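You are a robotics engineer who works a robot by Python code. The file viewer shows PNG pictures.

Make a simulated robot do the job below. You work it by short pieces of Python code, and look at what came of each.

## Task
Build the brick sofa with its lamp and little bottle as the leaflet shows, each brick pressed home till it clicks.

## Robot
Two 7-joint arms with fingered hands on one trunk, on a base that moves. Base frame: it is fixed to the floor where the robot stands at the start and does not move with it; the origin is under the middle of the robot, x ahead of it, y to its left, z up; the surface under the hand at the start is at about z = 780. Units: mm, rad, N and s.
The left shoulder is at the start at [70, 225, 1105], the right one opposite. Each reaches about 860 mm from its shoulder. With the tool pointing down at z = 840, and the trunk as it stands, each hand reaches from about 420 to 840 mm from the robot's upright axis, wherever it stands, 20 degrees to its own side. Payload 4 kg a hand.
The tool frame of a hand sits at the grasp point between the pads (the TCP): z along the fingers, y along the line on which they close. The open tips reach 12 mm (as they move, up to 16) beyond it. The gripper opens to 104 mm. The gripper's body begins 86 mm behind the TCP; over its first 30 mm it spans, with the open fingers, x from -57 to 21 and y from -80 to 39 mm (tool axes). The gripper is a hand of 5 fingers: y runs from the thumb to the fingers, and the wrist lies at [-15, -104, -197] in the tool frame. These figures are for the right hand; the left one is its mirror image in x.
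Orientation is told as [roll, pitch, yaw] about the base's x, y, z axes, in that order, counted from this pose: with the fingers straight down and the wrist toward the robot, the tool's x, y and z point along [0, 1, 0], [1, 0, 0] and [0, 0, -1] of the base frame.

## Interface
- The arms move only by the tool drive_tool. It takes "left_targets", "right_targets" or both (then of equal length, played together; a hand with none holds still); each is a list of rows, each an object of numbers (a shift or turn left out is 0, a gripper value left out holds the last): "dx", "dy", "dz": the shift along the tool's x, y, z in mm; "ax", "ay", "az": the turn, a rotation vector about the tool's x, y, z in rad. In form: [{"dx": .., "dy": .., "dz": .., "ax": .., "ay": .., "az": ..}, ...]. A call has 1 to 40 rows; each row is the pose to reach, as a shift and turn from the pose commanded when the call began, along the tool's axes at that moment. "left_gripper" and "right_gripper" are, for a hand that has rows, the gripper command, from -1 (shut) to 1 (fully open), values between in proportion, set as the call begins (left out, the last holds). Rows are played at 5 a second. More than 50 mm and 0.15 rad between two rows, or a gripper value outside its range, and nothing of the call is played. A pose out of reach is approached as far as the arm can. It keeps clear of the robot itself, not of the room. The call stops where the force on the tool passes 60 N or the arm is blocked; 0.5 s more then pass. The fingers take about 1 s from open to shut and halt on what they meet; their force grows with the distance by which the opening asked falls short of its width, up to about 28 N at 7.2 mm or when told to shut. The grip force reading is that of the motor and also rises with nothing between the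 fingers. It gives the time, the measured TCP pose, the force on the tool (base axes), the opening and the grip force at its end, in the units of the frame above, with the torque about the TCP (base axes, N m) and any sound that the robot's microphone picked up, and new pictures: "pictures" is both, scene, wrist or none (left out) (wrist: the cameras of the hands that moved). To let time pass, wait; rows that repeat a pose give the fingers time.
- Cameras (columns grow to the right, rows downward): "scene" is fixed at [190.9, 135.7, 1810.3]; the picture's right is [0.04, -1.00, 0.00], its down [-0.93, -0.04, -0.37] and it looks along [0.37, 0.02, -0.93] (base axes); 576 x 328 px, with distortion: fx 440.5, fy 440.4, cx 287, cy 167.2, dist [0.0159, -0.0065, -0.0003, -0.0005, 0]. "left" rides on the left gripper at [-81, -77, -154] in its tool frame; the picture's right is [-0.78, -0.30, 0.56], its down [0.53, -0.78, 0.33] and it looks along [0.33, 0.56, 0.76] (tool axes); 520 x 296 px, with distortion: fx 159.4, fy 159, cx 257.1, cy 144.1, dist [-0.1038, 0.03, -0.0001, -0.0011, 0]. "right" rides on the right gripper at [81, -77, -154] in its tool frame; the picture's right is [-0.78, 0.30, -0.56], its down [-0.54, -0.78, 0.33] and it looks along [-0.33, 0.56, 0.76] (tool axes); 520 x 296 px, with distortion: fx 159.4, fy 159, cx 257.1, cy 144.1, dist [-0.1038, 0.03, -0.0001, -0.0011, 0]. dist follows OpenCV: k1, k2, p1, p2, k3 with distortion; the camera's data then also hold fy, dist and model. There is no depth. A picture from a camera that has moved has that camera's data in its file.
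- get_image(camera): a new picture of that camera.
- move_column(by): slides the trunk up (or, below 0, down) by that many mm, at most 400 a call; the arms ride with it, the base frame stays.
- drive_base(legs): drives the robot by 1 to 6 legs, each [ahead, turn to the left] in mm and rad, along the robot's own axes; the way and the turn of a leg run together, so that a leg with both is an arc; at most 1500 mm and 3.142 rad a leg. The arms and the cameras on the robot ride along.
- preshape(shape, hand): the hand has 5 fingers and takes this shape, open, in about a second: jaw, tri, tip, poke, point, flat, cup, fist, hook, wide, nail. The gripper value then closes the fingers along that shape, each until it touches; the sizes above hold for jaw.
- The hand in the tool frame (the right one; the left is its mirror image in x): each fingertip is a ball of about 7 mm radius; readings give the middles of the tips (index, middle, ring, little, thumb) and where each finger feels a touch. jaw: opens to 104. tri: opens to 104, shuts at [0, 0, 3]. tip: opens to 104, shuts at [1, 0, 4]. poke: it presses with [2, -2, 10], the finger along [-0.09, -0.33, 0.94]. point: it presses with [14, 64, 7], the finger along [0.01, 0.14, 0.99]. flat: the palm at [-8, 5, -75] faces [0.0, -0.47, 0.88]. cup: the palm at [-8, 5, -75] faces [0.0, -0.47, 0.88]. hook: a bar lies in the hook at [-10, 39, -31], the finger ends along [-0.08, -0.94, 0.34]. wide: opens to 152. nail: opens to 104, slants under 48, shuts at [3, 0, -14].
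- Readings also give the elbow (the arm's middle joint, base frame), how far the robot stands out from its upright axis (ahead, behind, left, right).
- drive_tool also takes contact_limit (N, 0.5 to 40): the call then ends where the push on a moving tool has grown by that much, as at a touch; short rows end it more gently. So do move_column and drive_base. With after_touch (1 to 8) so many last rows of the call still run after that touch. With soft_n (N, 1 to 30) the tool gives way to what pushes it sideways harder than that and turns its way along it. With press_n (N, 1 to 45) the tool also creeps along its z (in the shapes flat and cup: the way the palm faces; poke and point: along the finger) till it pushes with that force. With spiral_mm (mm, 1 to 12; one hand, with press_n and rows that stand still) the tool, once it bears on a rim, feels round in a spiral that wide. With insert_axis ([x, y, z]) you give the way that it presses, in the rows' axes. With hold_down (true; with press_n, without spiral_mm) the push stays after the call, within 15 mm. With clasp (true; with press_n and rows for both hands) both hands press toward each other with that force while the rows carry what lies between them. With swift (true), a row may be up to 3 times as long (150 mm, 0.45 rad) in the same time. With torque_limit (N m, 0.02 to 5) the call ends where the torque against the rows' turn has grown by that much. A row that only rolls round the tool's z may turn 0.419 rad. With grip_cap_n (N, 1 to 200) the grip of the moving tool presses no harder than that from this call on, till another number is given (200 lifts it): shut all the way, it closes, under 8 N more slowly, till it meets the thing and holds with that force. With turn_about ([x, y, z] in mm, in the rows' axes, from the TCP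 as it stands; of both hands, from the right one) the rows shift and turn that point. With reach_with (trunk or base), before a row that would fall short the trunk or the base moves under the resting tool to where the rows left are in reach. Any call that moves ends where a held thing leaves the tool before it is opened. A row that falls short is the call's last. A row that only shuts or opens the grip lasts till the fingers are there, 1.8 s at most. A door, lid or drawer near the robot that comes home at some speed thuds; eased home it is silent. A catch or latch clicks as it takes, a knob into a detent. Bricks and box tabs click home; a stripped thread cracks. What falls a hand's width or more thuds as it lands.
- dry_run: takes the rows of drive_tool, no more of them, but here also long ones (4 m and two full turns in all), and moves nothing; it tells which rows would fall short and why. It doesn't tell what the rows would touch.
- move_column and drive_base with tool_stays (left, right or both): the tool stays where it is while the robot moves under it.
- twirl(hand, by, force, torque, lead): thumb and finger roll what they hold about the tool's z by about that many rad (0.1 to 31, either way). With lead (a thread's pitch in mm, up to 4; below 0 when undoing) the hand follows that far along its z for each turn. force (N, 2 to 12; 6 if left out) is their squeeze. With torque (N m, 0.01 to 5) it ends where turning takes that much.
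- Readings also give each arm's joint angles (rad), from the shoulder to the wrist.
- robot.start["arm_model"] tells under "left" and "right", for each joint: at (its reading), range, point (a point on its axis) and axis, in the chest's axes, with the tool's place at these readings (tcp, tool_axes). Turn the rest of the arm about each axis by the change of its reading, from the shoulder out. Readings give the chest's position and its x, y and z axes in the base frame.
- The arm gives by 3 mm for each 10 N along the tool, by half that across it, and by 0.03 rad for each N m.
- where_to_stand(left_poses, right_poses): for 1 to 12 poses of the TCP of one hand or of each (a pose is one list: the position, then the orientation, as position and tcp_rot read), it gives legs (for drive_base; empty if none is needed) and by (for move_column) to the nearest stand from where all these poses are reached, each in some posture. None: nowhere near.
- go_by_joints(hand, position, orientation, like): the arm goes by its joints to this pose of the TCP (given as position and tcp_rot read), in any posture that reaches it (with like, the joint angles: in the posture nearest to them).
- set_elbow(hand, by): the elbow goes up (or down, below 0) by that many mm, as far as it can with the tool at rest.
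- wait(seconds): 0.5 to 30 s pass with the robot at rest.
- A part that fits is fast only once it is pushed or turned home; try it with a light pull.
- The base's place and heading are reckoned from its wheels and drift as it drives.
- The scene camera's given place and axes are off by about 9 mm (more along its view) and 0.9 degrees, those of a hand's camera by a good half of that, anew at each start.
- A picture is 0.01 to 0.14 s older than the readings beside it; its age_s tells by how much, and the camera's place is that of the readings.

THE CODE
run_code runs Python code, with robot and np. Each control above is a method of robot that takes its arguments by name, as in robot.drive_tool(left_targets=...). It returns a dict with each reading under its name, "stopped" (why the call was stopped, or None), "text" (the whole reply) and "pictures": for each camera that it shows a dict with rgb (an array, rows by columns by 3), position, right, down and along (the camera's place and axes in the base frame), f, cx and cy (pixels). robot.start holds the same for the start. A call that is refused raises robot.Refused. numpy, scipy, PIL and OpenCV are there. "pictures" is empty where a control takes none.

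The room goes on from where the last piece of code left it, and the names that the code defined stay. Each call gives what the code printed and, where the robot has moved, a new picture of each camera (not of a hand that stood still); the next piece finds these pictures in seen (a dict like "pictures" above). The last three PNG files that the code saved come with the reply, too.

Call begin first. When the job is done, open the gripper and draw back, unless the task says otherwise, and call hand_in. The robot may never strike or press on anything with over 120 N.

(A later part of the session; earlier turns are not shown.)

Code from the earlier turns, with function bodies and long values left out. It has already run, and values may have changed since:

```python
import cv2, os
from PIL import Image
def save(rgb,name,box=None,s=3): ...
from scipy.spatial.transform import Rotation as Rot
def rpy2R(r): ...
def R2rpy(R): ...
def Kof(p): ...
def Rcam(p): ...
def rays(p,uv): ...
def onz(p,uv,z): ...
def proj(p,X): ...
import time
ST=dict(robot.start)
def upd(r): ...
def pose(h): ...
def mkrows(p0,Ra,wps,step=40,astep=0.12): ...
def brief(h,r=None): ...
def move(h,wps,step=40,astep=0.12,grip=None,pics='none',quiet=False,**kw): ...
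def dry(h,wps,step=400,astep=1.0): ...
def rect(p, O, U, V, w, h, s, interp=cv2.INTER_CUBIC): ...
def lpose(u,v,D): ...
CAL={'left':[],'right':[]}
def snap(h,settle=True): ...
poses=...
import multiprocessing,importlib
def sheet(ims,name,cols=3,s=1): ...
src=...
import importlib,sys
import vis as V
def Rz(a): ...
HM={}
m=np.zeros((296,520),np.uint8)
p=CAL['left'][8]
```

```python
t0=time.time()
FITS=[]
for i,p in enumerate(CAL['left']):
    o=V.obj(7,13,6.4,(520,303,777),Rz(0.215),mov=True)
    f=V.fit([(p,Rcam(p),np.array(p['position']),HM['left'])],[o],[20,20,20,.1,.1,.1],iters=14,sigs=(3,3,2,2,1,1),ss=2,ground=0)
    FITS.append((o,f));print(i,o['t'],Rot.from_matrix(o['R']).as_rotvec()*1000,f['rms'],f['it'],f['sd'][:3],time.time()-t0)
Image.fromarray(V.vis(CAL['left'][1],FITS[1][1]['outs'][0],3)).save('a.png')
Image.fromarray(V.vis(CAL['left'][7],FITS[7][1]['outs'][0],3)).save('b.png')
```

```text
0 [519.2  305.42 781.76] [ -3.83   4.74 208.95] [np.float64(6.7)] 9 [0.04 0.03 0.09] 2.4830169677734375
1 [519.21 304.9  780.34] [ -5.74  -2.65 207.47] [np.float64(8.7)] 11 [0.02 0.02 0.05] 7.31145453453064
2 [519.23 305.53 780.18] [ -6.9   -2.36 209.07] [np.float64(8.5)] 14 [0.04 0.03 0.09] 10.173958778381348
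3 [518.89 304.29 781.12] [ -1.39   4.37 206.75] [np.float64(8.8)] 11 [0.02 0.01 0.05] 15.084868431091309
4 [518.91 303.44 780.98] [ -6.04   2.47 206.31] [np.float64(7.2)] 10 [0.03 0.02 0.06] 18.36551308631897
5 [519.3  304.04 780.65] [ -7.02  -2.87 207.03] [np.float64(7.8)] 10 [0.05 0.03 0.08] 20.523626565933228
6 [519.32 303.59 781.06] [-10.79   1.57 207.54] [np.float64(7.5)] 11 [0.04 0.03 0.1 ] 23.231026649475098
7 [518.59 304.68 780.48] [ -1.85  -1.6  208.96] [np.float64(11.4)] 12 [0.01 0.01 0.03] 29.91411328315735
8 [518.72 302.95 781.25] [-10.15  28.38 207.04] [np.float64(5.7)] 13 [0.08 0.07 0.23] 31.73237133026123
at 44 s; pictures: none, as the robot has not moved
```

View /workdir/runs/start0/a.png

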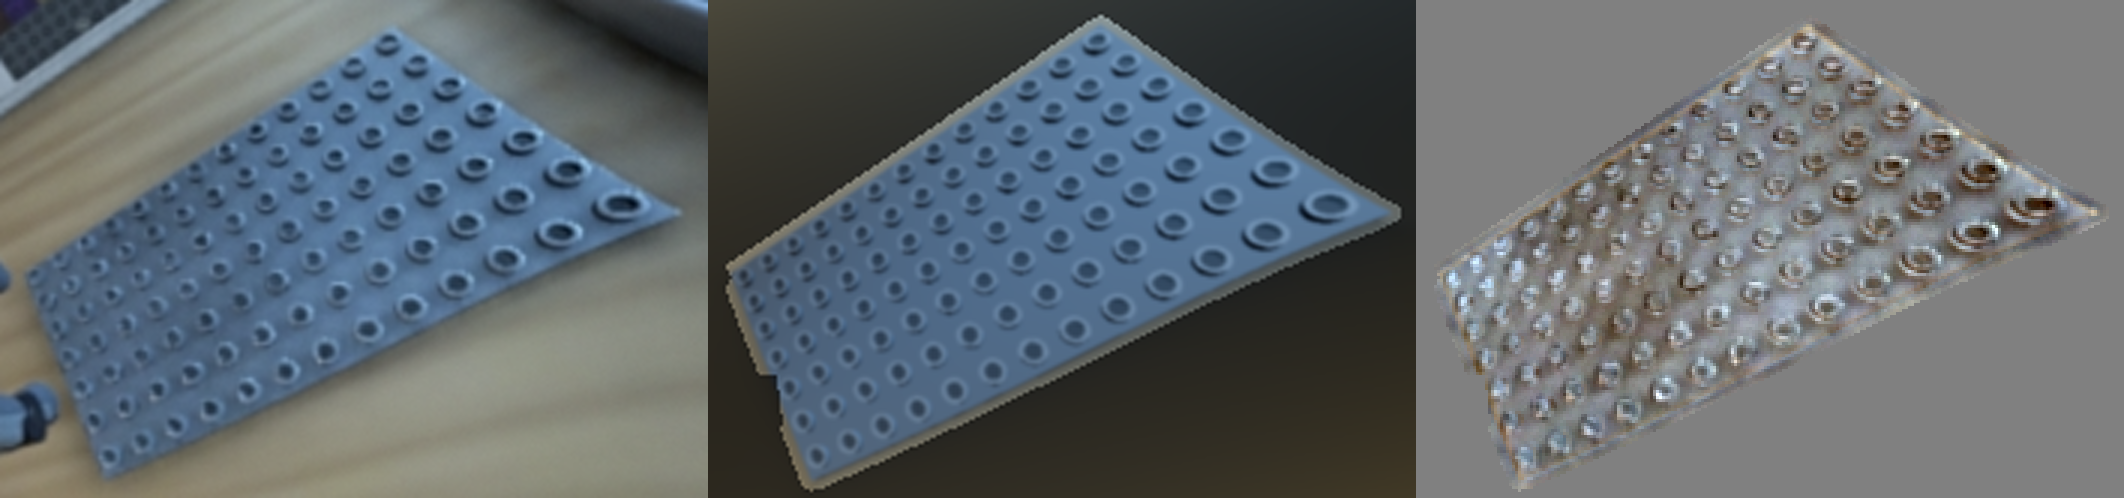

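```python
import copy
def score(idx,h=6.4,sig=.65):
    s=0
    for i in idx:
        p=CAL['left'][i];o=copy.deepcopy(FITS[i][0]);o['t']=o['t']+o['R'][:,2]*(o['h']-h);o['h']=h
        f=V.fit([(p,Rcam(p),np.array(p['position']),HM['left'])],[o],[20,20,20,.1,.1,.1],iters=3,ss=2,ground=0,sig=sig)
        s+=f['outs'][0]['rms']
    return round(s/len(idx),3)
t0=time.time()
for key,vals in (('sh',(2.8,3.4,4.0,4.6)),('ri',(2.6,2.9,3.2,3.5)),('ro',(4.4,4.7,5.0)),('hole',(2,3,4,5,8))):
    sc=[]
    for v in vals:
        V.G[key]=v;sc.append(score([7,3]))
    V.G[key]=vals[int(np.argmin(sc))];print(key,vals,sc,time.time()-t0)
print([score([7,3],sig=s) for s in (.4,.55,.7,.85)])
```

```text
sh (2.8, 3.4, 4.0, 4.6) [np.float64(10.248), np.float64(10.13), np.float64(10.039), np.float64(9.941)] 9.764060974121094
ri (2.6, 2.9, 3.2, 3.5) [np.float64(9.561), np.float64(9.565), np.float64(9.941), np.float64(10.317)] 19.727606296539307
ro (4.4, 4.7, 5.0) [np.float64(10.135), np.float64(9.595), np.float64(9.681)] 28.078867197036743
hole (2, 3, 4, 5, 8) [np.float64(9.641), np.float64(9.597), np.float64(9.624), np.float64(9.658), np.float64(9.736)] 40.611270904541016
[np.float64(10.265), np.float64(9.817), np.float64(9.502), np.float64(9.342)]
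at 44 s; pictures: none, as the robot has not moved
```

```python
V.G.update(ri=2.8,ro=4.8,hole=3.5)
print([score([7,3],sig=s) for s in (.85,1.0,1.15)])
for key,vals in (('sh',(3.4,4.0,4.6,5.2,6)),('ri',(2.6,2.9,3.2)),('ro',(4.5,4.7,4.9)),('hole',(2,3,4,5))):
    sc=[]
    for v in vals:
        V.G[key]=v;sc.append(score([7,3],sig=.9))
    V.G[key]=vals[int(np.argmin(sc))];print(key,vals,np.array(sc).round(3).tolist())
print(V.G)
```

```text
[np.float64(9.244), np.float64(9.267), np.float64(9.418)]
sh (3.4, 4.0, 4.6, 5.2, 6) [9.298, 9.24, 9.233, 9.306, 9.535]
ri (2.6, 2.9, 3.2) [9.321, 9.256, 9.635]
ro (4.5, 4.7, 4.9) [9.24, 9.168, 9.401]
hole (2, 3, 4, 5) [9.313, 9.209, 9.149, 9.154]
{'P': 16.0, 'ro': 4.7, 'ri': 2.9, 'sh': 4.6, 'gap': 0.1, 'hole': 4}
at 44 s; pictures: none, as the robot has not moved
```

```python
from scipy.optimize import least_squares
V.G.update(sh=4.5,ri=2.9,ro=4.7,hole=4.2)
SIG={'left':.9,'right':.9,'scene':.6}
def fitplate6(p,init,sigs=()):
    o=copy.deepcopy(init)
    f=V.fit([(p,Rcam(p),np.array(p['position']),HM[p['hand']])],[o],[30,30,30,.2,.2,.2],iters=8+len(sigs),sigs=sigs,ss=2,ground=0,sig=SIG[p['hand']])
    return o,f
FITS=[fitplate6(p,FITS[i][0]) for i,p in enumerate(CAL['left'])]
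def handeye(ps,fits,mode,st=0.3,sr=0.001,verbose=True):
    def base(p):
        if mode=='cam': return Rcam(p),np.array(p['position'])
        R=rpy2R(p['rot']);return R@RM0,p['tcp']+R@TM0
    RM0=Rot.from_matrix([rpy2R(p['rot']).T@Rcam(p) for p in ps]).mean().as_matrix();TM0=np.mean([rpy2R(p['rot']).T@(p['position']-p['tcp']) for p in ps],0)
    def res(x,raw=False):
        out=[]
        for p,(o,f) in zip(ps,fits):
            Rc,tc=Rcam(p),np.array(p['position']);Rb,tb=base(p)
            Rt=Rb@Rot.from_rotvec(x[3:6]).as_matrix();tt=tb+Rb@x[:3]
            top=o['t']+o['R'][:,2]*o['h']
            pt=Rt@Rc.T@(top-tc)+tt;Ro=Rt@Rc.T@o['R']
            e=np.r_[pt-x[6:9],Rot.from_matrix(Ro@Rz(x[9]).T).as_rotvec()]
            C=np.linalg.inv(f['H'])*9+np.diag([st**2]*3+[sr**2]*3)
            out.append(e if raw else np.linalg.solve(np.linalg.cholesky(C),e))
        if raw: return np.array(out)
        return np.r_[np.concatenate(out),x[:3]/4,x[3:6]/0.008]
    s=least_squares(res,np.r_[np.zeros(6),520,303,786,.21],loss='soft_l1',f_scale=2)
    sd=np.sqrt(np.diag(np.linalg.inv(s.jac.T@s.jac)))
    if verbose:
        k=np.array([1,1,1,1e3,1e3,1e3,1,1,1,1e3]);print(mode,'cost',round(s.cost,1),s.x*k,'\n sd',sd*k);print(res(s.x,True)*k[:6])
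    return s.x,RM0,TM0
xa=handeye(CAL['left'],FITS,'cam');xb=handeye(CAL['left'],FITS,'tcp')
```

```text
cam cost 38.7 [  0.58  -2.37   0.53  -5.98  -3.73  -0.88 520.46 304.54 786.37 213.22] 
 sd [0.56 0.54 0.63 1.51 1.18 1.98 0.44 0.38 0.75 2.46]
[[  0.01   0.79   1.28   2.31   1.68   1.39]
 [  0.34   0.44  -0.59  -2.26  -3.16  -0.58]
 [  0.11   0.35  -0.8   -0.67 -10.62   0.9 ]
 [ -0.29   0.62   0.19  -1.83   6.96  -1.19]
 [ -0.04  -0.69   0.18   1.41  -0.83  -0.94]
 [  0.32  -0.36   0.15  -4.02  -2.18  -0.75]
 [  0.15  -0.47  -0.14  -4.65   1.23  -1.78]
 [ -0.02  -0.1   -0.68  -0.5    0.98   0.79]
 [ -0.87  -1.04   1.59  -3.26  22.37  -0.33]]
tcp cost 39.4 [  0.59  -2.02   0.83  -1.55  -1.97   4.22 520.56 304.25 786.1  206.23] 
 sd [0.53 0.55 0.57 1.51 1.2  1.97 0.46 0.37 0.66 2.45]
[[ -0.26   0.05   1.1    0.89   0.68   3.48]
 [  0.19   0.45   0.2   -0.89  -5.43  -1.  ]
 [ -0.    -0.58  -0.73  -1.12 -13.47   1.93]
 [  0.2   -0.46   0.23  -2.93   5.88  -1.29]
 [ -0.9    0.26   0.36   2.11   2.49   0.54]
 [ -0.13  -0.11  -0.76  -1.98  -5.18  -0.64]
 [  0.15   0.25  -0.81  -7.43   2.75  -0.85]
 [  0.52   0.09  -0.51  -0.32   1.21  -0.9 ]
 [  0.11  -0.46   1.9   -1.21  19.91  -1.4 ]]
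at 44 s; pictures: none, as the robot has not moved
```

```python
r=move('left',[([470,520,960],rpy2R([0,0,0.2]))])
rposes=[([520,100,880],[0,0,0.3]),([520,170,860],[0,0,0.3]),([520,180,850],[0,0,0.8]),([480,170,880],[0,0,0.0]),([500,170,900],[-0.3,0,0.4]),([500,200,860],[0.25,-0.2,0.5]),([470,190,860],[0,0.25,0.5]),([500,150,860],[0,0,-0.4])]
print(dry('right',[(a,rpy2R(b)) for a,b in rposes],60,0.3))
```

```text
left p=[467.8 518.7 959.5] rot=[-0.001, 0.0, 0.205] F=[0.0, -0.4, 0.3] w=41.2 g=0.0 stop=None
every row is in reach
right fingertips at the last pose, as now bent (base frame): [[553.0, 128.0, 859.0], [492.0, 144.0, 908.0], [483.0, 130.0, 916.0], [478.0, 120.0, 922.0], [444.0, 174.0, 859.0]]
at 46 s; pictures: scene, left
```

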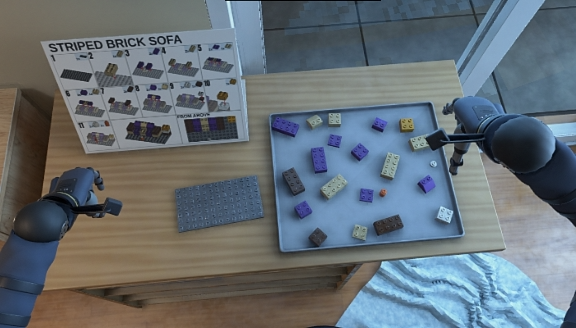

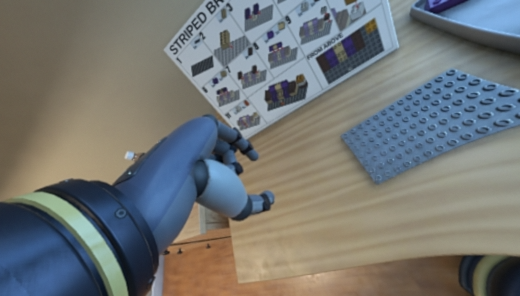

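```python
TR=[]
g=-0.2
for a,b in [([560,-270,900],[0,0,0.0]),([740,-230,900],[0,0,0.0]),([730,-60,900],[0,0,0.2]),([560,-90,900],[0,0,0.2]),([690,40,900],[0,0,0.4])]:
    r=move('right',[(a,rpy2R(b))],step=35,astep=0.1,grip=g);g=None
    TR.append(snap('right'))
for a,b in rposes:
    r=move('right',[(a,rpy2R(b))],step=30,astep=0.1)
    CAL['right'].append(snap('right'))
sheet([p['rgb'] for p in TR],'a.png',2,1.7)
sheet([p['rgb'] for p in CAL['right']],'b.png')
```

```text
right p=[ 556.3 -269.9  902.4] rot=[-0.001, 0.002, -0.001] F=[-0.8, -0.1, -0.5] w=39.7 g=0.1 stop=None
right p=[ 743.9 -225.7  896.8] rot=[0.0, 0.004, 0.002] F=[0.5, 0.0, -0.2] w=39.4 g=0.1 stop=None
right p=[727.4 -64.5 902.4] rot=[0.002, 0.001, 0.202] F=[-0.1, 0.0, -0.9] w=39.4 g=0.1 stop=None
right p=[559.8 -89.1 900.7] rot=[0.002, -0.006, 0.199] F=[-0.4, 0.8, -0.3] w=39.4 g=0.0 stop=None
right p=[695.   40.1 897.8] rot=[-0.002, 0.006, 0.401] F=[-0.2, 0.4, 0.4] w=39.4 g=0.0 stop=None
right p=[516.1 100.8 882.5] rot=[0.002, -0.006, 0.3] F=[-1.3, 0.5, -0.3] w=39.4 g=0.1 stop=None
right p=[519.1 170.4 857. ] rot=[-0.002, 0.002, 0.294] F=[-0.2, 0.8, 0.6] w=39.4 g=0.0 stop=None
right p=[521.9 180.4 850. ] rot=[-0.002, 0.001, 0.797] F=[-0.4, 0.7, 1.1] w=39.4 g=0.0 stop=None
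right p=[479.1 169.4 882. ] rot=[0.004, -0.004, 0.011] F=[-0.1, -0.3, -0.6] w=39.4 g=0.0 stop=None
right p=[500.  171.5 897.5] rot=[-0.298, 0.005, 0.405] F=[-0.3, -0.7, 0.3] w=39.4 g=0.1 stop=None
right p=[499.8 198.1 860.9] rot=[0.249, -0.204, 0.505] F=[0.2, -0.3, -0.4] w=39.4 g=0.0 stop=None
right p=[469.6 189.3 859. ] rot=[-0.001, 0.253, 0.502] F=[-0.1, 0.8, 0.1] w=39.4 g=0.0 stop=None
right p=[500.4 151.2 861.1] rot=[0.007, -0.005, -0.404] F=[0.2, -0.6, 0.4] w=39.4 g=0.1 stop=None
at 74 s; pictures: scene, right, a.png, b.png
```

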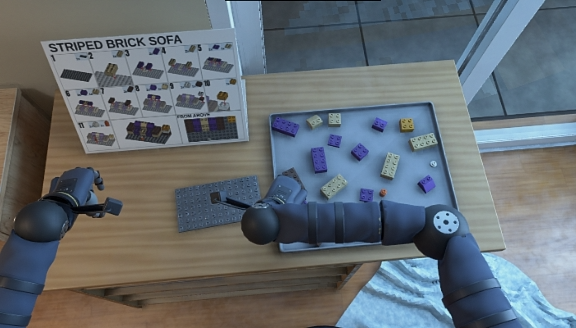

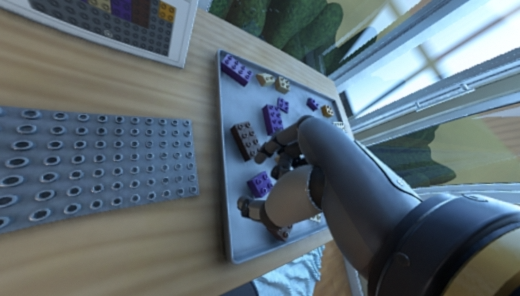

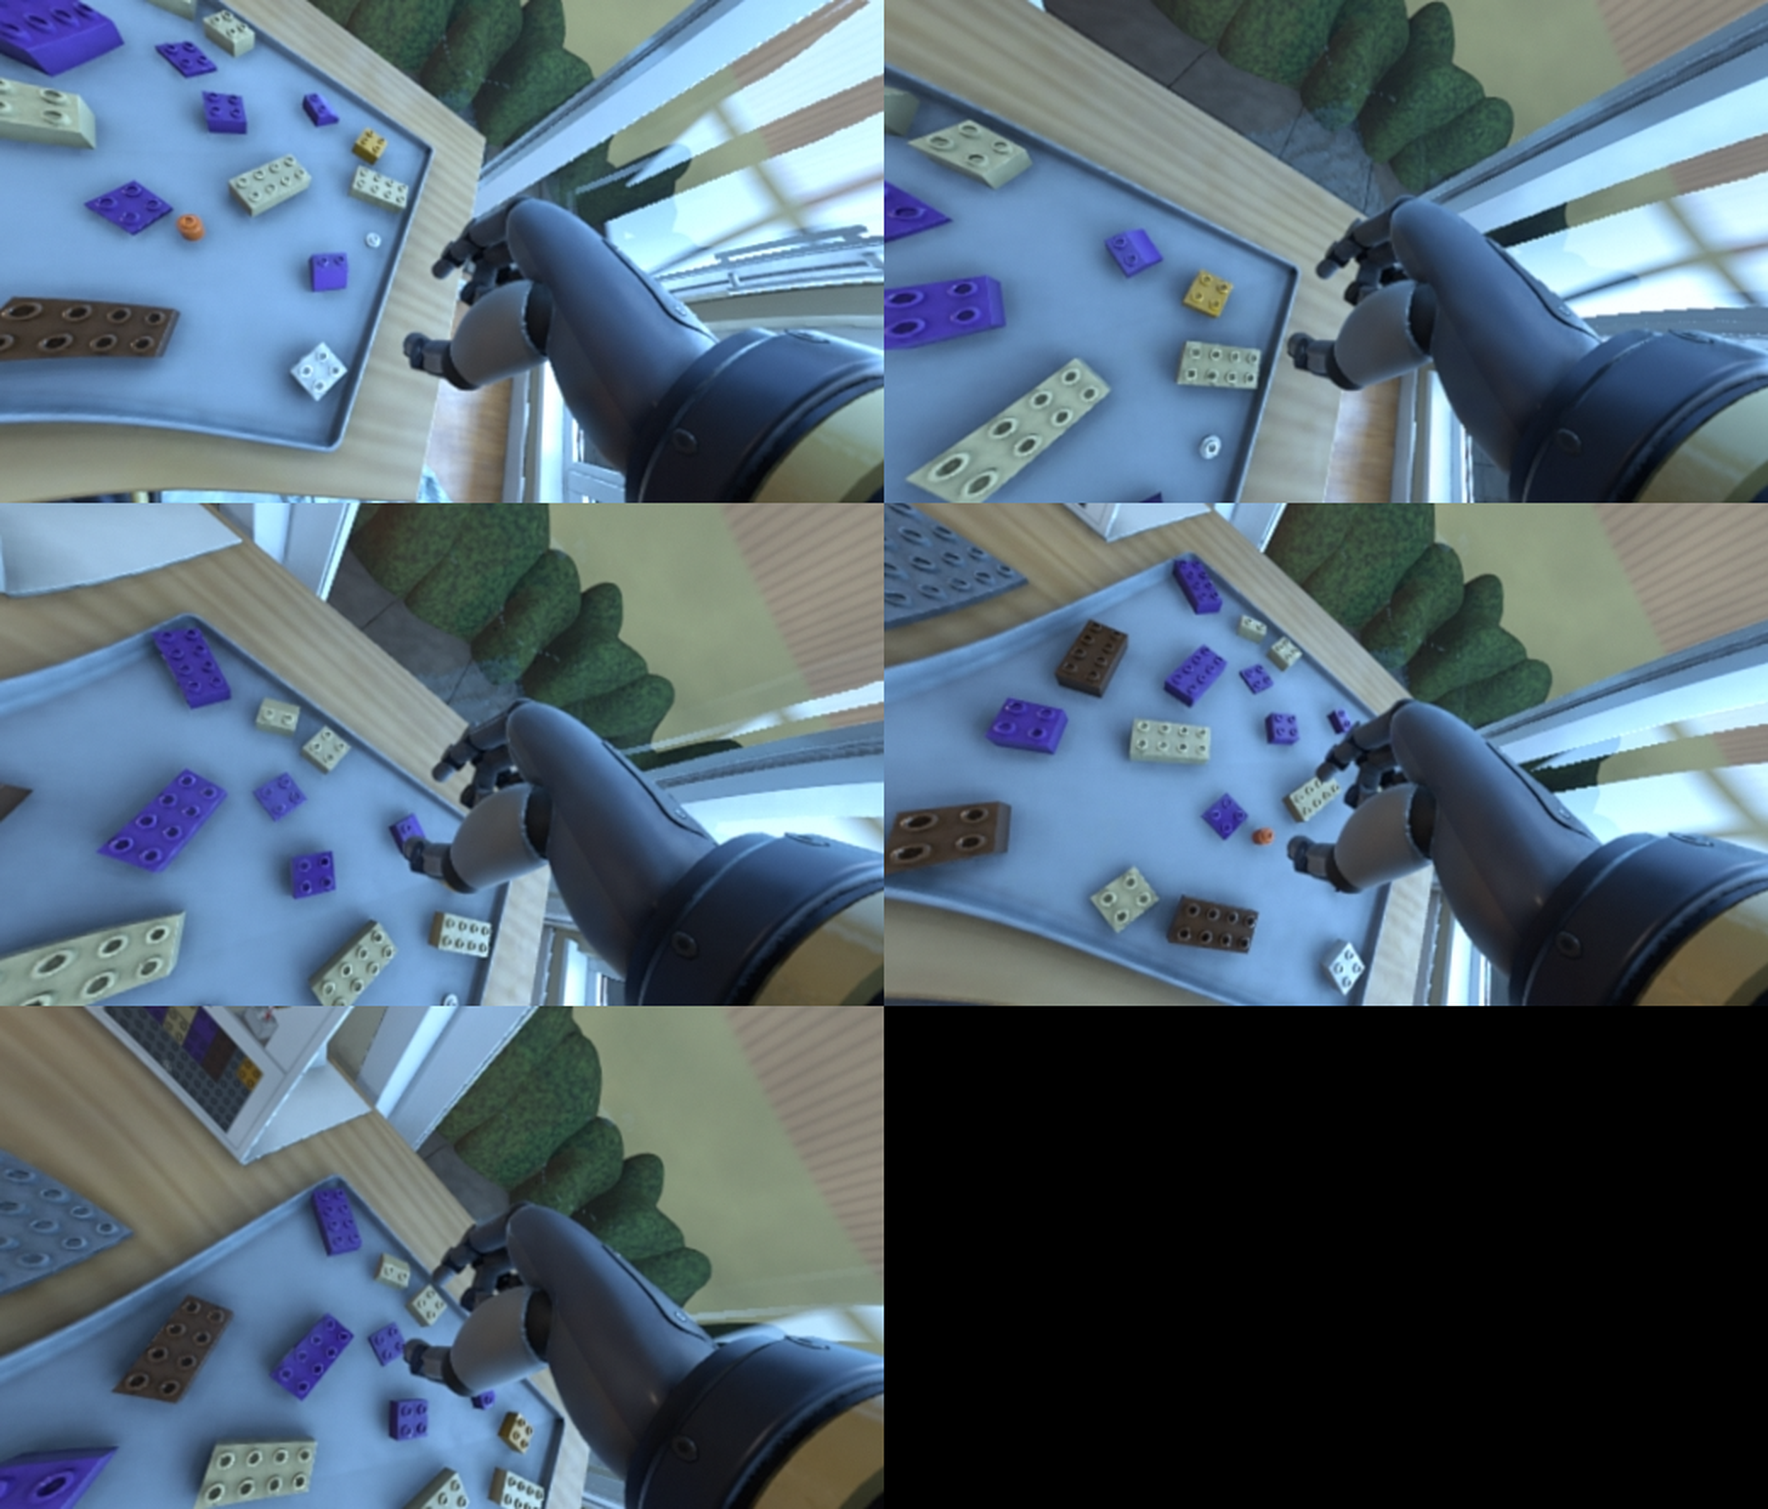

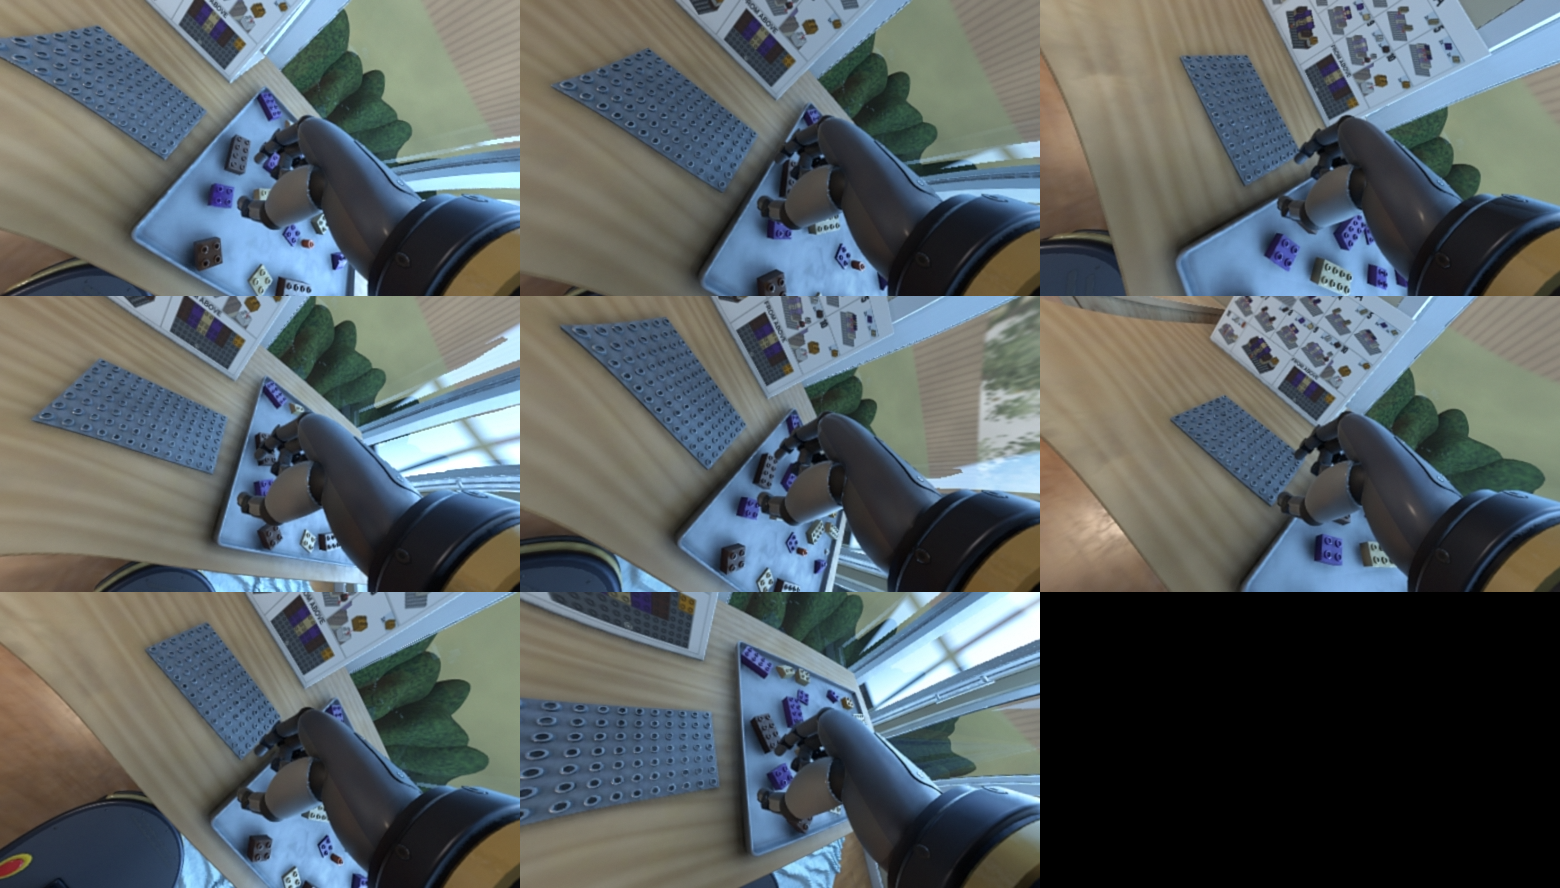

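```python
PL0=V.obj(7,13,6.4,(520.5,304.4,779.9),Rz(0.21),mov=True,name='plate')
FR=[]
for i,p in enumerate(CAL['right']):
    o,f=fitplate6(p,PL0,sigs=(3,3,2,2,1,1));FR.append((o,f));print(i,o['t'],Rot.from_matrix(o['R']).as_rotvec()*1000,np.array(f['rms']),f['it'])
ya=handeye(CAL['right'],FR,'cam');yb=handeye(CAL['right'],FR,'tcp')
for p in CAL['right']:
    R=rpy2R(p['rot']); print(R.T@(p['position']-p['tcp']), Rot.from_matrix(R.T@Rcam(p)).as_rotvec()*1000)
```

```text
0 [519.76 306.13 775.27] [ 57.77  54.42 242.72] [10.1] 14
1 [516.8  305.83 777.22] [ 42.02  30.94 233.17] [9.7] 14
2 [511.   303.37 785.07] [  8.41  -1.39 212.93] [6.5] 13
3 [518.34 307.29 775.86] [ 43.3    6.44 227.6 ] [9.7] 14
4 [516.56 302.19 779.74] [ 45.29  66.81 241.68] [10.2] 14
5 [511.03 303.68 783.72] [  5.    -2.26 211.88] [6.1] 12
6 [519.2  302.94 777.08] [ 30.88   0.58 225.4 ] [8.9] 14
7 [519.   302.35 782.82] [ 52.58  77.21 235.3 ] [11.3] 14
cam cost 186.2 [  5.16   4.88   0.54   9.05  -5.55 -23.11 512.94 298.2  788.26 237.49] 
 sd [0.93 1.1  0.88 3.18 2.85 3.62 0.81 0.6  1.12 4.66]
[[ 3.24  1.22 -6.96 43.35 63.08 29.57]
 [ 1.79  1.1  -4.5  30.91 37.92 20.06]
 [-1.04 -0.03  3.41  1.79 -1.97 -0.08]
 [ 1.26  3.32 -5.96 35.99 15.46 14.51]
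 [ 1.85 -2.01 -0.83 26.69 79.48 26.18]
 [-1.37 -0.27  0.55 -2.84 -8.98 -2.62]
 [ 5.71  0.41 -3.96 29.05  8.12 13.02]
 [-0.3  -1.1   1.24 37.92 88.86 22.15]]
tcp cost 168.4 [  5.29   3.32   1.46   4.98  -2.38 -20.75 514.91 297.67 787.77 233.06] 
 sd [0.95 1.07 0.85 3.08 3.01 3.62 0.82 0.57 1.05 4.68]
[[ 4.65  2.05 -6.53 40.6  62.34 28.38]
 [ 1.9   1.95 -4.21 29.6  38.1  19.54]
 [-0.62 -0.47  3.19 -2.16 -3.26 -1.31]
 [ 0.3   2.25 -5.28 31.66 17.07 13.33]
 [ 2.47 -0.32 -1.7  23.69 76.75 24.55]
 [-1.84 -0.49  1.08 -5.84 -6.3  -4.08]
 [ 4.69  0.74 -4.21 29.13  6.37 12.28]
 [-0.15 -1.6   1.57 37.3  87.77 24.77]]
[  81.53  -77.67 -154.27] [-672.58  671.42 2506.74]
[  81.8   -76.89 -154.65] [-675.16  671.17 2506.36]
[  83.09  -76.21 -154.99] [-672.37  673.69 2506.64]
[  82.2   -76.04 -154.  ] [-671.44  673.68 2507.17]
[  80.11  -77.51 -155.54] [-671.21  672.31 2506.73]
[  82.36  -76.52 -154.19] [-673.66  673.83 2505.42]
[  82.13  -75.51 -155.39] [-676.57  667.74 2505.51]
[  82.32  -76.81 -154.78] [-677.09  667.71 2509.12]
at 74 s; pictures: none, as the robot has not moved
```

```python
p2=CAL['right'][2]
def camfix(p,x):
    Rc=Rcam(p);return Rc@Rot.from_rotvec(x[3:6]).as_matrix(),np.array(p['position'])+Rc@x[:3]
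# mount guess from the two good views, plate fixed at left-hand estimate
def rs(x):
    out=[]
    for i in (2,5):
        p=CAL['right'][i];o=FR[i][0];Rt,tt=camfix(p,x);M=Rt@Rcam(p).T
        out.append(M@(o['t']-p['position'])+tt-PL0['t']);out.append(Rot.from_matrix(M@o['R']@PL0['R'].T).as_rotvec()*100)
    return np.r_[np.concatenate(out),x[:3]/10,x[3:]/.02]
x0=least_squares(rs,np.zeros(6)).x;print(x0)
FR=[]
for i,p in enumerate(CAL['right']):
    Rt,tt=camfix(p,x0);M=Rcam(p)@Rt.T;ini=copy.deepcopy(PL0);ini['t']=M@(PL0['t']-tt)+p['position'];ini['R']=M@PL0['R']
    o,f=fitplate6(p,ini,sigs=(2,1,1));FR.append((o,f));print(i,o['t'],Rot.from_matrix(o['R']).as_rotvec()*1000,np.array(f['rms']),f['it'])
ya=handeye(CAL['right'],FR,'cam');yb=handeye(CAL['right'],FR,'tcp')
```

```text
[ 3.39 -2.89  9.3  -0.01  0.   -0.  ]
0 [511.48 306.57 783.99] [  3.11  -5.22 210.96] [6.7] 6
1 [510.78 306.08 784.88] [  2.72  -7.24 211.68] [6.6] 6
2 [511.   303.38 785.05] [  8.51  -1.17 212.95] [6.5] 7
3 [512.14 310.14 784.86] [  2.58  -7.41 211.77] [6.7] 6
4 [509.67 306.59 783.97] [  1.71  -6.39 211.62] [6.9] 7
5 [511.02 303.68 783.72] [  4.81  -2.12 211.79] [6.] 7
6 [512.69 306.03 787.49] [  0.36   2.45 211.79] [6.6] 6
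7 [513.84 312.48 784.95] [ -6.29  -1.74 209.8 ] [7.3] 7
cam cost 32.9 [  3.19  -3.75   9.91  -4.4   -2.41  -1.18 519.98 305.61 786.3  210.14] 
 sd [0.59 0.59 0.67 1.79 1.31 2.22 0.55 0.38 0.83 2.84]
[[ 0.46 -0.34 -1.1   2.04 -0.01  0.08]
 [-0.21 -0.88 -0.1   1.9  -2.06  0.79]
 [-0.39  0.89 -0.15  4.87  3.23  2.05]
 [ 0.31  0.69 -0.1   3.23 -1.99  0.91]
 [-0.68 -0.62  0.18  0.45 -1.92 -0.72]
 [ 0.2   0.22 -0.38  2.36  2.8   2.15]
 [ 0.54  0.2   0.23 -2.58  6.8   0.93]
 [-0.04  0.15  0.41 -4.14  2.33 -1.06]]
tcp cost 29.5 [  2.69  -3.29  11.48  -3.89  -2.01  -2.48 520.44 305.17 784.48 211.69] 
 sd [0.56 0.55 0.61 1.9  1.39 2.42 0.51 0.38 0.77 3.09]
[[ 1.44  0.24 -0.59  0.64 -0.92 -0.76]
 [-0.12 -0.34  0.17  2.09 -2.07  0.56]
 [ 0.3  -0.25 -0.43  2.53  2.45  1.08]
 [-0.66 -0.18  0.53  0.28 -1.08  0.07]
 [-0.04  0.37 -0.75 -1.95 -3.   -2.02]
 [ 0.22  0.09 -0.05  0.77  3.57  0.73]
 [-0.62  0.29  0.3   0.48  5.95 -0.12]
 [ 0.01 -0.03  0.68 -4.   -0.    1.85]]
at 74 s; pictures: none, as the robot has not moved
```

```python
HE={'left':(xa,xb),'right':(ya,yb)}
def camA(p): return camfix(p,HE[p['hand']][0][0])
def camB(p):
    x,RM,TM=HE[p['hand']][1];R=rpy2R(p['rot']);Rb=R@RM
    return Rb@Rot.from_rotvec(x[3:6]).as_matrix(),p['tcp']+R@TM+Rb@x[:3]
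def mount(h):
    x,RM,TM=HE[h][1];return RM@Rot.from_rotvec(x[3:6]).as_matrix(),TM+RM@x[:3]
r=move('right',[([500,0,900],rpy2R([0,0,0.2]))])
r=move('left',[([500,400,900],rpy2R([0,0,0.21])),([520,380,835],rpy2R([0,0,0.21]))],step=30)
print(robot.get_image(camera='left').keys())
PL0['t']=np.array([520.4,304.7,779.6]);PL0['R']=Rz(0.211)
def vistcp(p):
    Rc,tc=camB(p);o=copy.deepcopy(PL0)
    f=V.fit([(p,Rc,tc,HM[p['hand']])],[o],[30,30,30,.2,.2,.2],iters=8,sigs=(1,),ss=2,ground=0,sig=.9,tol=.01)
    M=PL0['R']@o['R'].T
    return M@(p['tcp']-o['t'])+PL0['t'],M@rpy2R(p['rot'])
log=[];cum=np.zeros(3)
for d in [(0,0,0),(0,0,0),(0,1,0),(0,1,0),(0,1,0),(0,-1,0),(0,-1,0),(0,-1,0),(1,0,0),(1,0,0),(-1,0,0),(-1,0,0),(0,0,1),(0,0,-1)]:
    r=upd(robot.drive_tool(left_targets=[dict(dx=d[0],dy=d[1],dz=d[2])]*2));cum+=d
    p=snap('left');log.append((cum.copy(),p))
Rq=rpy2R([0,0,.21]);b=None
RM,TM=mount('left')
for c,p in log:
    v,Rv=vistcp(p);Ra,ta=camA(p);Rt=Ra@RM.T;tA=ta-Rt@TM
    if b is None:b=v
    print(c,'tcp',Rq.T@(p['tcp']-b),p['rot']*1000,'cam',Rq.T@(tA-b),R2rpy(Rt)*1000,'vis',Rq.T@(v-b),R2rpy(Rv)*1000)
```

```text
right p=[498.   -0.7 900.7] rot=[-0.001, 0.005, 0.199] F=[0.7, -0.7, 0.6] w=39.4 g=0.0 stop=None
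left p=[522.1 381.5 839.9] rot=[0.001, 0.001, 0.207] F=[-0.3, 0.6, 0.2] w=41.2 g=0.1 stop=None
dict_keys(['stopped', 'text', 'taken', 'pictures'])
[0. 0. 0.] tcp [-0.18  1.22 -0.61] [  1.   0. 207.] cam [-1.4   0.21  0.99] [ -2.81   1.15 214.37] vis [0. 0. 0.] [  1.79   3.01 212.78]
[0. 0. 0.] tcp [-0.2   1.32 -0.61] [  1.   0. 207.] cam [-1.4   0.23  0.88] [ -2.81   1.05 214.39] vis [-0.03  0.04 -0.04] [  2.06   3.22 212.74]
[0. 1. 0.] tcp [-0.39  2.2   0.99] [  1.   0. 207.] cam [-0.26  0.97  1.28] [ -1.31   1.29 213.6 ] vis [-0.01  1.03  1.21] [  1.76   2.42 213.05]
[0. 2. 0.] tcp [-1.29  2.62  0.69] [  1.   1. 207.] cam [-1.77  2.03  3.08] [ -1.39   1.15 214.4 ] vis [-0.41  1.3   1.19] [  2.6    2.99 213.28]
[0. 3. 0.] tcp [0.26 2.54 1.29] [  1.   0. 207.] cam [-0.91  2.04  0.83] [ -1.12   0.88 214.36] vis [-0.8   2.36  1.35] [  4.01   4.34 212.92]
[0. 2. 0.] tcp [-1.97  1.45  1.59] [  1.   0. 207.] cam [-1.26  1.11  2.67] [ -2.23   2.82 214.19] vis [-0.58  1.46  1.92] [  2.33   3.51 213.51]
[0. 1. 0.] tcp [-2.92  0.64  1.99] [  1.   0. 207.] cam [-1.62  0.63  2.8 ] [ -1.02   0.56 214.12] vis [-1.1   0.12  2.59] [  1.64   3.01 212.78]
[0. 0. 0.] tcp [-1.17  0.6   2.29] [  1.   0. 207.] cam [-0.41 -1.03  0.18] [  0.5   -0.66 215.26] vis [-0.83 -0.65  1.86] [  1.05   3.22 212.55]
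[1. 0. 0.] tcp [-1.16  1.01  3.19] [  1.   0. 207.] cam [-0.47 -0.43  2.16] [ -3.63   1.23 212.67] vis [ 0.29 -0.26  1.91] [  2.08   4.85 212.67]
[2. 0. 0.] tcp [0.78 0.09 1.39] [  1.   0. 207.] cam [0.73 0.13 3.9 ] [ -1.26   0.28 214.41] vis [ 0.58 -0.49  2.72] [  1.56   3.54 212.6 ]
[1. 0. 0.] tcp [0.68 0.07 1.39] [  1.   0. 207.] cam [0.63 0.03 4.  ] [ -1.31   0.27 214.21] vis [ 0.42 -0.51  2.59] [  2.54   3.81 212.45]
[0. 0. 0.] tcp [0.78 0.09 1.39] [  1.   0. 207.] cam [0.73 0.04 4.  ] [ -1.32   0.29 214.27] vis [ 0.53 -0.46  2.76] [  1.53   4.52 212.45]
[0. 0. 1.] tcp [-0.52 -1.    4.29] [  1.   0. 207.] cam [ 1.1  -1.73  2.63] [  0.5    1.23 213.37] vis [-0.3  -1.56  2.85] [  3.34   3.63 212.86]
[0. 0. 0.] tcp [-1.14 -0.52  2.09] [  1.   0. 207.] cam [-0.28 -0.7   2.57] [ -1.5    1.01 214.43] vis [-0.07 -0.1   2.71] [  0.28   5.18 212.48]
at 92 s; pictures: scene, right, left
```

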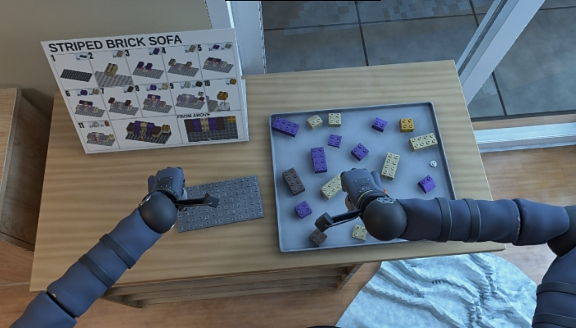

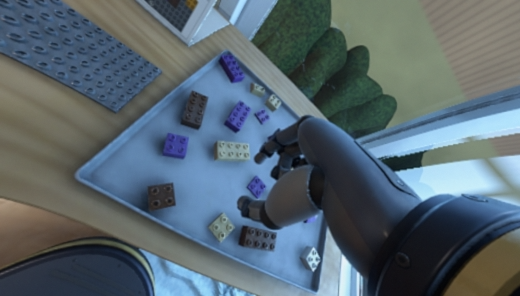

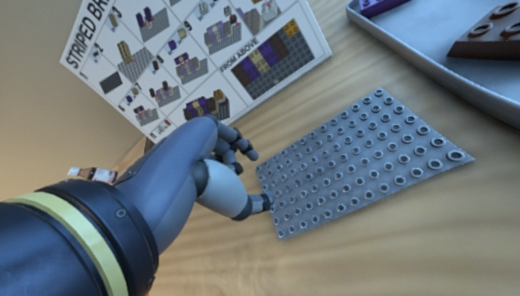

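```python
Rs=rpy2R([-1.1,0,0.2])
wp=[([490,330,960],rpy2R([0,0,0.21])),([460,230,985],Rs),([445,115,985],Rs)]
print(dry('left',wp,50,0.15))
print(camB(snap('right',False))[1])
```

```text
every row is in reach
left fingertips at the last pose, as now bent (base frame): [[474.0, 118.0, 984.0], [433.0, 160.0, 999.0], [427.0, 173.0, 988.0], [424.0, 184.0, 981.0], [418.0, 107.0, 984.0]]
[ 416.96   62.1  1049.47]
at 92 s; pictures: scene
```

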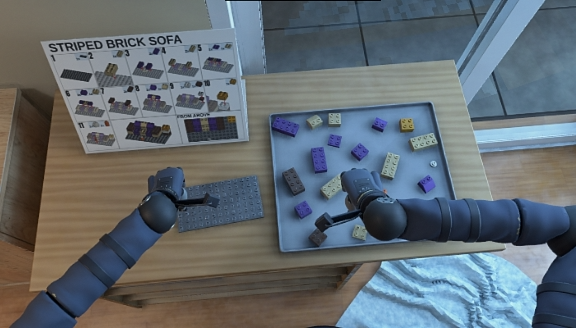

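```python
wp[-1]=([455,105,980],Rs)
r=move('left',wp,step=30)
def grip(h,g,n=3,**kw):
    r=upd(robot.drive_tool(**{h+'_targets':[dict(dx=0)]*n,h+'_gripper':float(g)},**kw));return r
def sideview(h='left',cam='right',s=8):
    p=snap(cam);Rc,tc=camB(p);q=dict(p);q['position']=tc;q['right'],q['down'],q['along']=Rc.T
    t,R=pose(h);im=rect(q,t+R@np.array([0,-45,-45.]),R[:,1],R[:,2],90,65,s)
    for k in (0,4):
        f=ST[h+'_fingertips'][k];cv2.circle(im,(int((f[1]+45)*s),int((f[2]+45)*s)),7*s,(255,0,0),1)
    return im
ims=[]
for shp in ('tip','nail'):
    upd(robot.preshape(shape=shp,hand='left'))
    for g in (0.25,-0.35,-0.7):
        grip('left',g,6);ims.append(sideview(s=7));print(shp,g,ST['left_width'],ST['left_fingertips'])
sheet(ims,'a.png',3)
```

```text
left p=[454.4 102.  982.3] rot=[-1.105, 0.003, 0.203] F=[0.0, -0.7, -0.9] w=41.2 g=0.1 stop=None
tip 0.25 66.3 [[0.0, 39.6, 3.8], [8.5, -4.1, -46.7], [25.1, -7.8, -55.7], [37.1, -8.1, -62.5], [0.3, -41.1, 3.7]]
tip -0.35 34.9 [[-1.0, 24.6, 3.5], [8.5, -4.1, -46.7], [25.1, -7.8, -55.7], [35.9, -7.5, -61.1], [-0.2, -24.6, 2.5]]
tip -0.7 16.5 [[0.3, 14.4, 3.7], [8.5, -4.1, -46.7], [25.1, -7.8, -55.7], [35.9, -7.5, -61.1], [-0.1, -16.2, 3.4]]
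nail 0.25 64.8 [[0.0, 39.1, -1.0], [8.5, -4.1, -46.7], [25.1, -7.8, -55.7], [37.2, -7.7, -61.9], [0.1, -39.5, -2.6]]
nail -0.35 33.2 [[-3.0, 24.2, -13.9], [8.5, -4.1, -46.7], [25.1, -7.8, -55.7], [36.0, -7.8, -62.8], [-1.3, -25.1, -14.2]]
nail -0.7 16.1 [[-3.2, 15.7, -13.9], [8.5, -4.1, -46.7], [25.1, -7.8, -55.7], [36.1, -8.6, -60.7], [-2.2, -15.3, -14.7]]
at 114 s; pictures: scene, left, a.png
```

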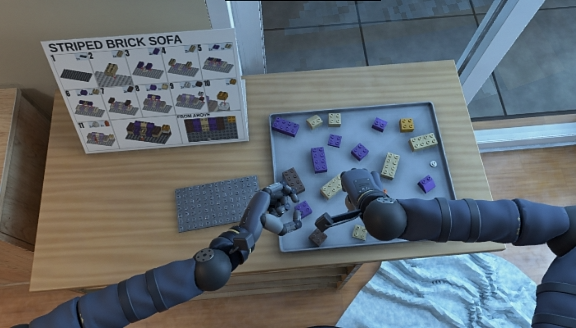

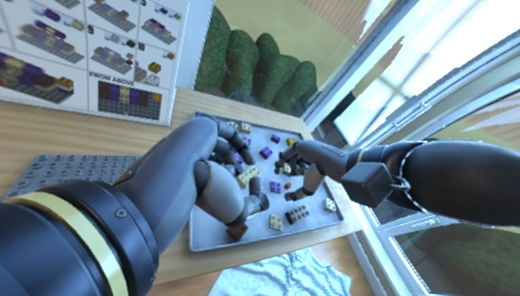

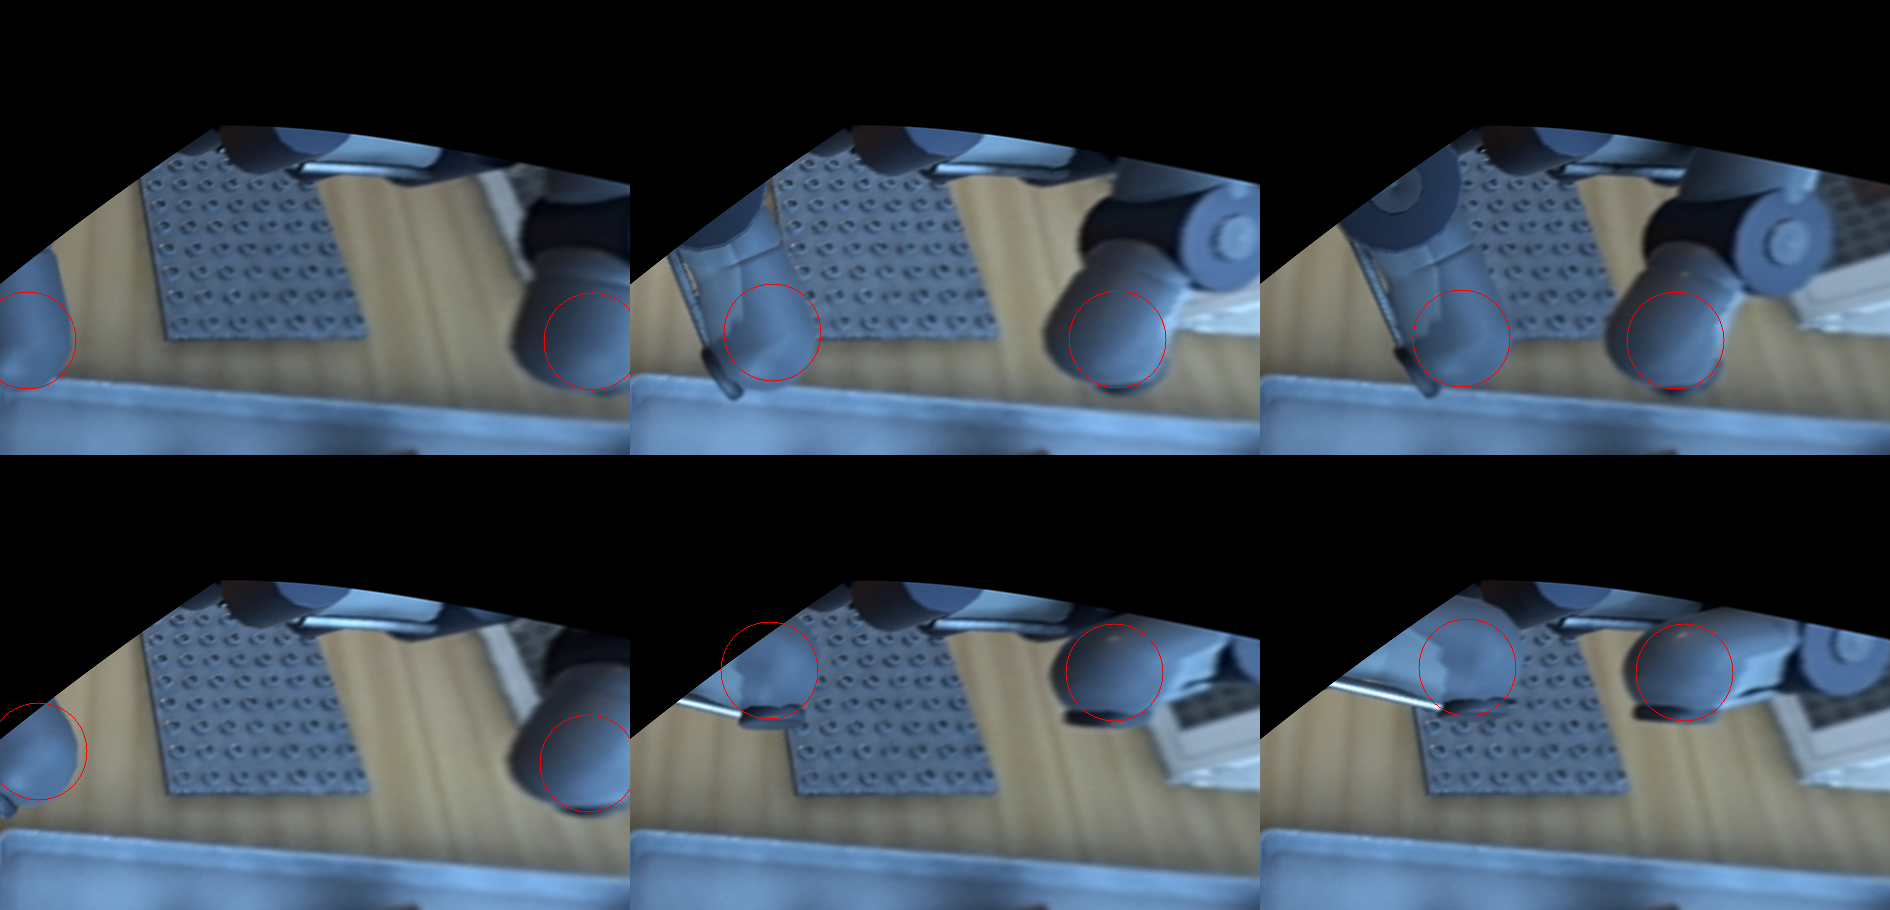

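```python
upd(robot.preshape(shape='tri',hand='left'))
for g in (0.25,-0.35):
    grip('left',g,6);print(g,ST['left_width'],ST['left_fingertips'])
upd(robot.preshape(shape='tip',hand='left'))
r=move('left',[([460,230,985],Rs),([490,380,940],rpy2R([0,0,0.21]))],step=30)
def fixed(p):
    Rc,tc=camB(p);Ra,ta=camA(p);RM,TM=mount(p['hand'])
    tA=ta-Ra@RM.T@TM     # second, independent reading of the TCP
    tc=tc+0.35*(tA-p['tcp'])
    q=dict(p);q['position']=tc;q['right'],q['down'],q['along']=Rc.T;return q
def ortho(p,z,x0,x1,y0,y1,s,grid=50):
    im=rect(fixed(p) if 'hand' in p else p,(x1,y1,z),(0,-1,0),(-1,0,0),y1-y0,x1-x0,s).copy()
    if grid:
        for x in np.arange(np.ceil(x0/grid)*grid,x1,grid):
            for y in np.arange(np.ceil(y0/grid)*grid,y1,grid):
                cv2.drawMarker(im,(int((y1-y)*s),int((x1-x)*s)),(255,0,0),cv2.MARKER_CROSS,8,1)
            cv2.putText(im,'%d'%x,(0,int((x1-x)*s)),0,.45,(255,255,0),1)
        for y in np.arange(np.ceil(y0/grid)*grid,y1,grid): cv2.putText(im,'%d'%y,(int((y1-y)*s)-12,12),0,.45,(255,255,0),1)
    return im
Image.fromarray(ortho(TR[3],802,390,830,-300,220,2.5)).save('a.png')
Image.fromarray(ortho(TR[0],802,390,830,-300,220,2.5)).save('b.png')
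Image.fromarray(ortho(TR[2],802,390,830,-300,220,2.5)).save('c.png')
```

```text
0.25 64.6 [[-9.4, 39.9, 4.1], [9.2, 40.2, 4.2], [25.2, -7.2, -56.0], [36.9, -8.0, -61.2], [0.3, -40.1, 3.1]]
-0.35 35.2 [[-8.1, 24.9, 3.9], [9.3, 24.6, 3.8], [24.7, -8.0, -54.8], [36.9, -8.0, -61.2], [0.6, -24.6, 2.7]]
left p=[491.  383.2 938.5] rot=[0.002, -0.008, 0.207] F=[-0.7, -0.4, 0.1] w=93.6 g=0.1 stop=None
at 124 s; pictures: scene, left, a.png, b.png, c.png
```

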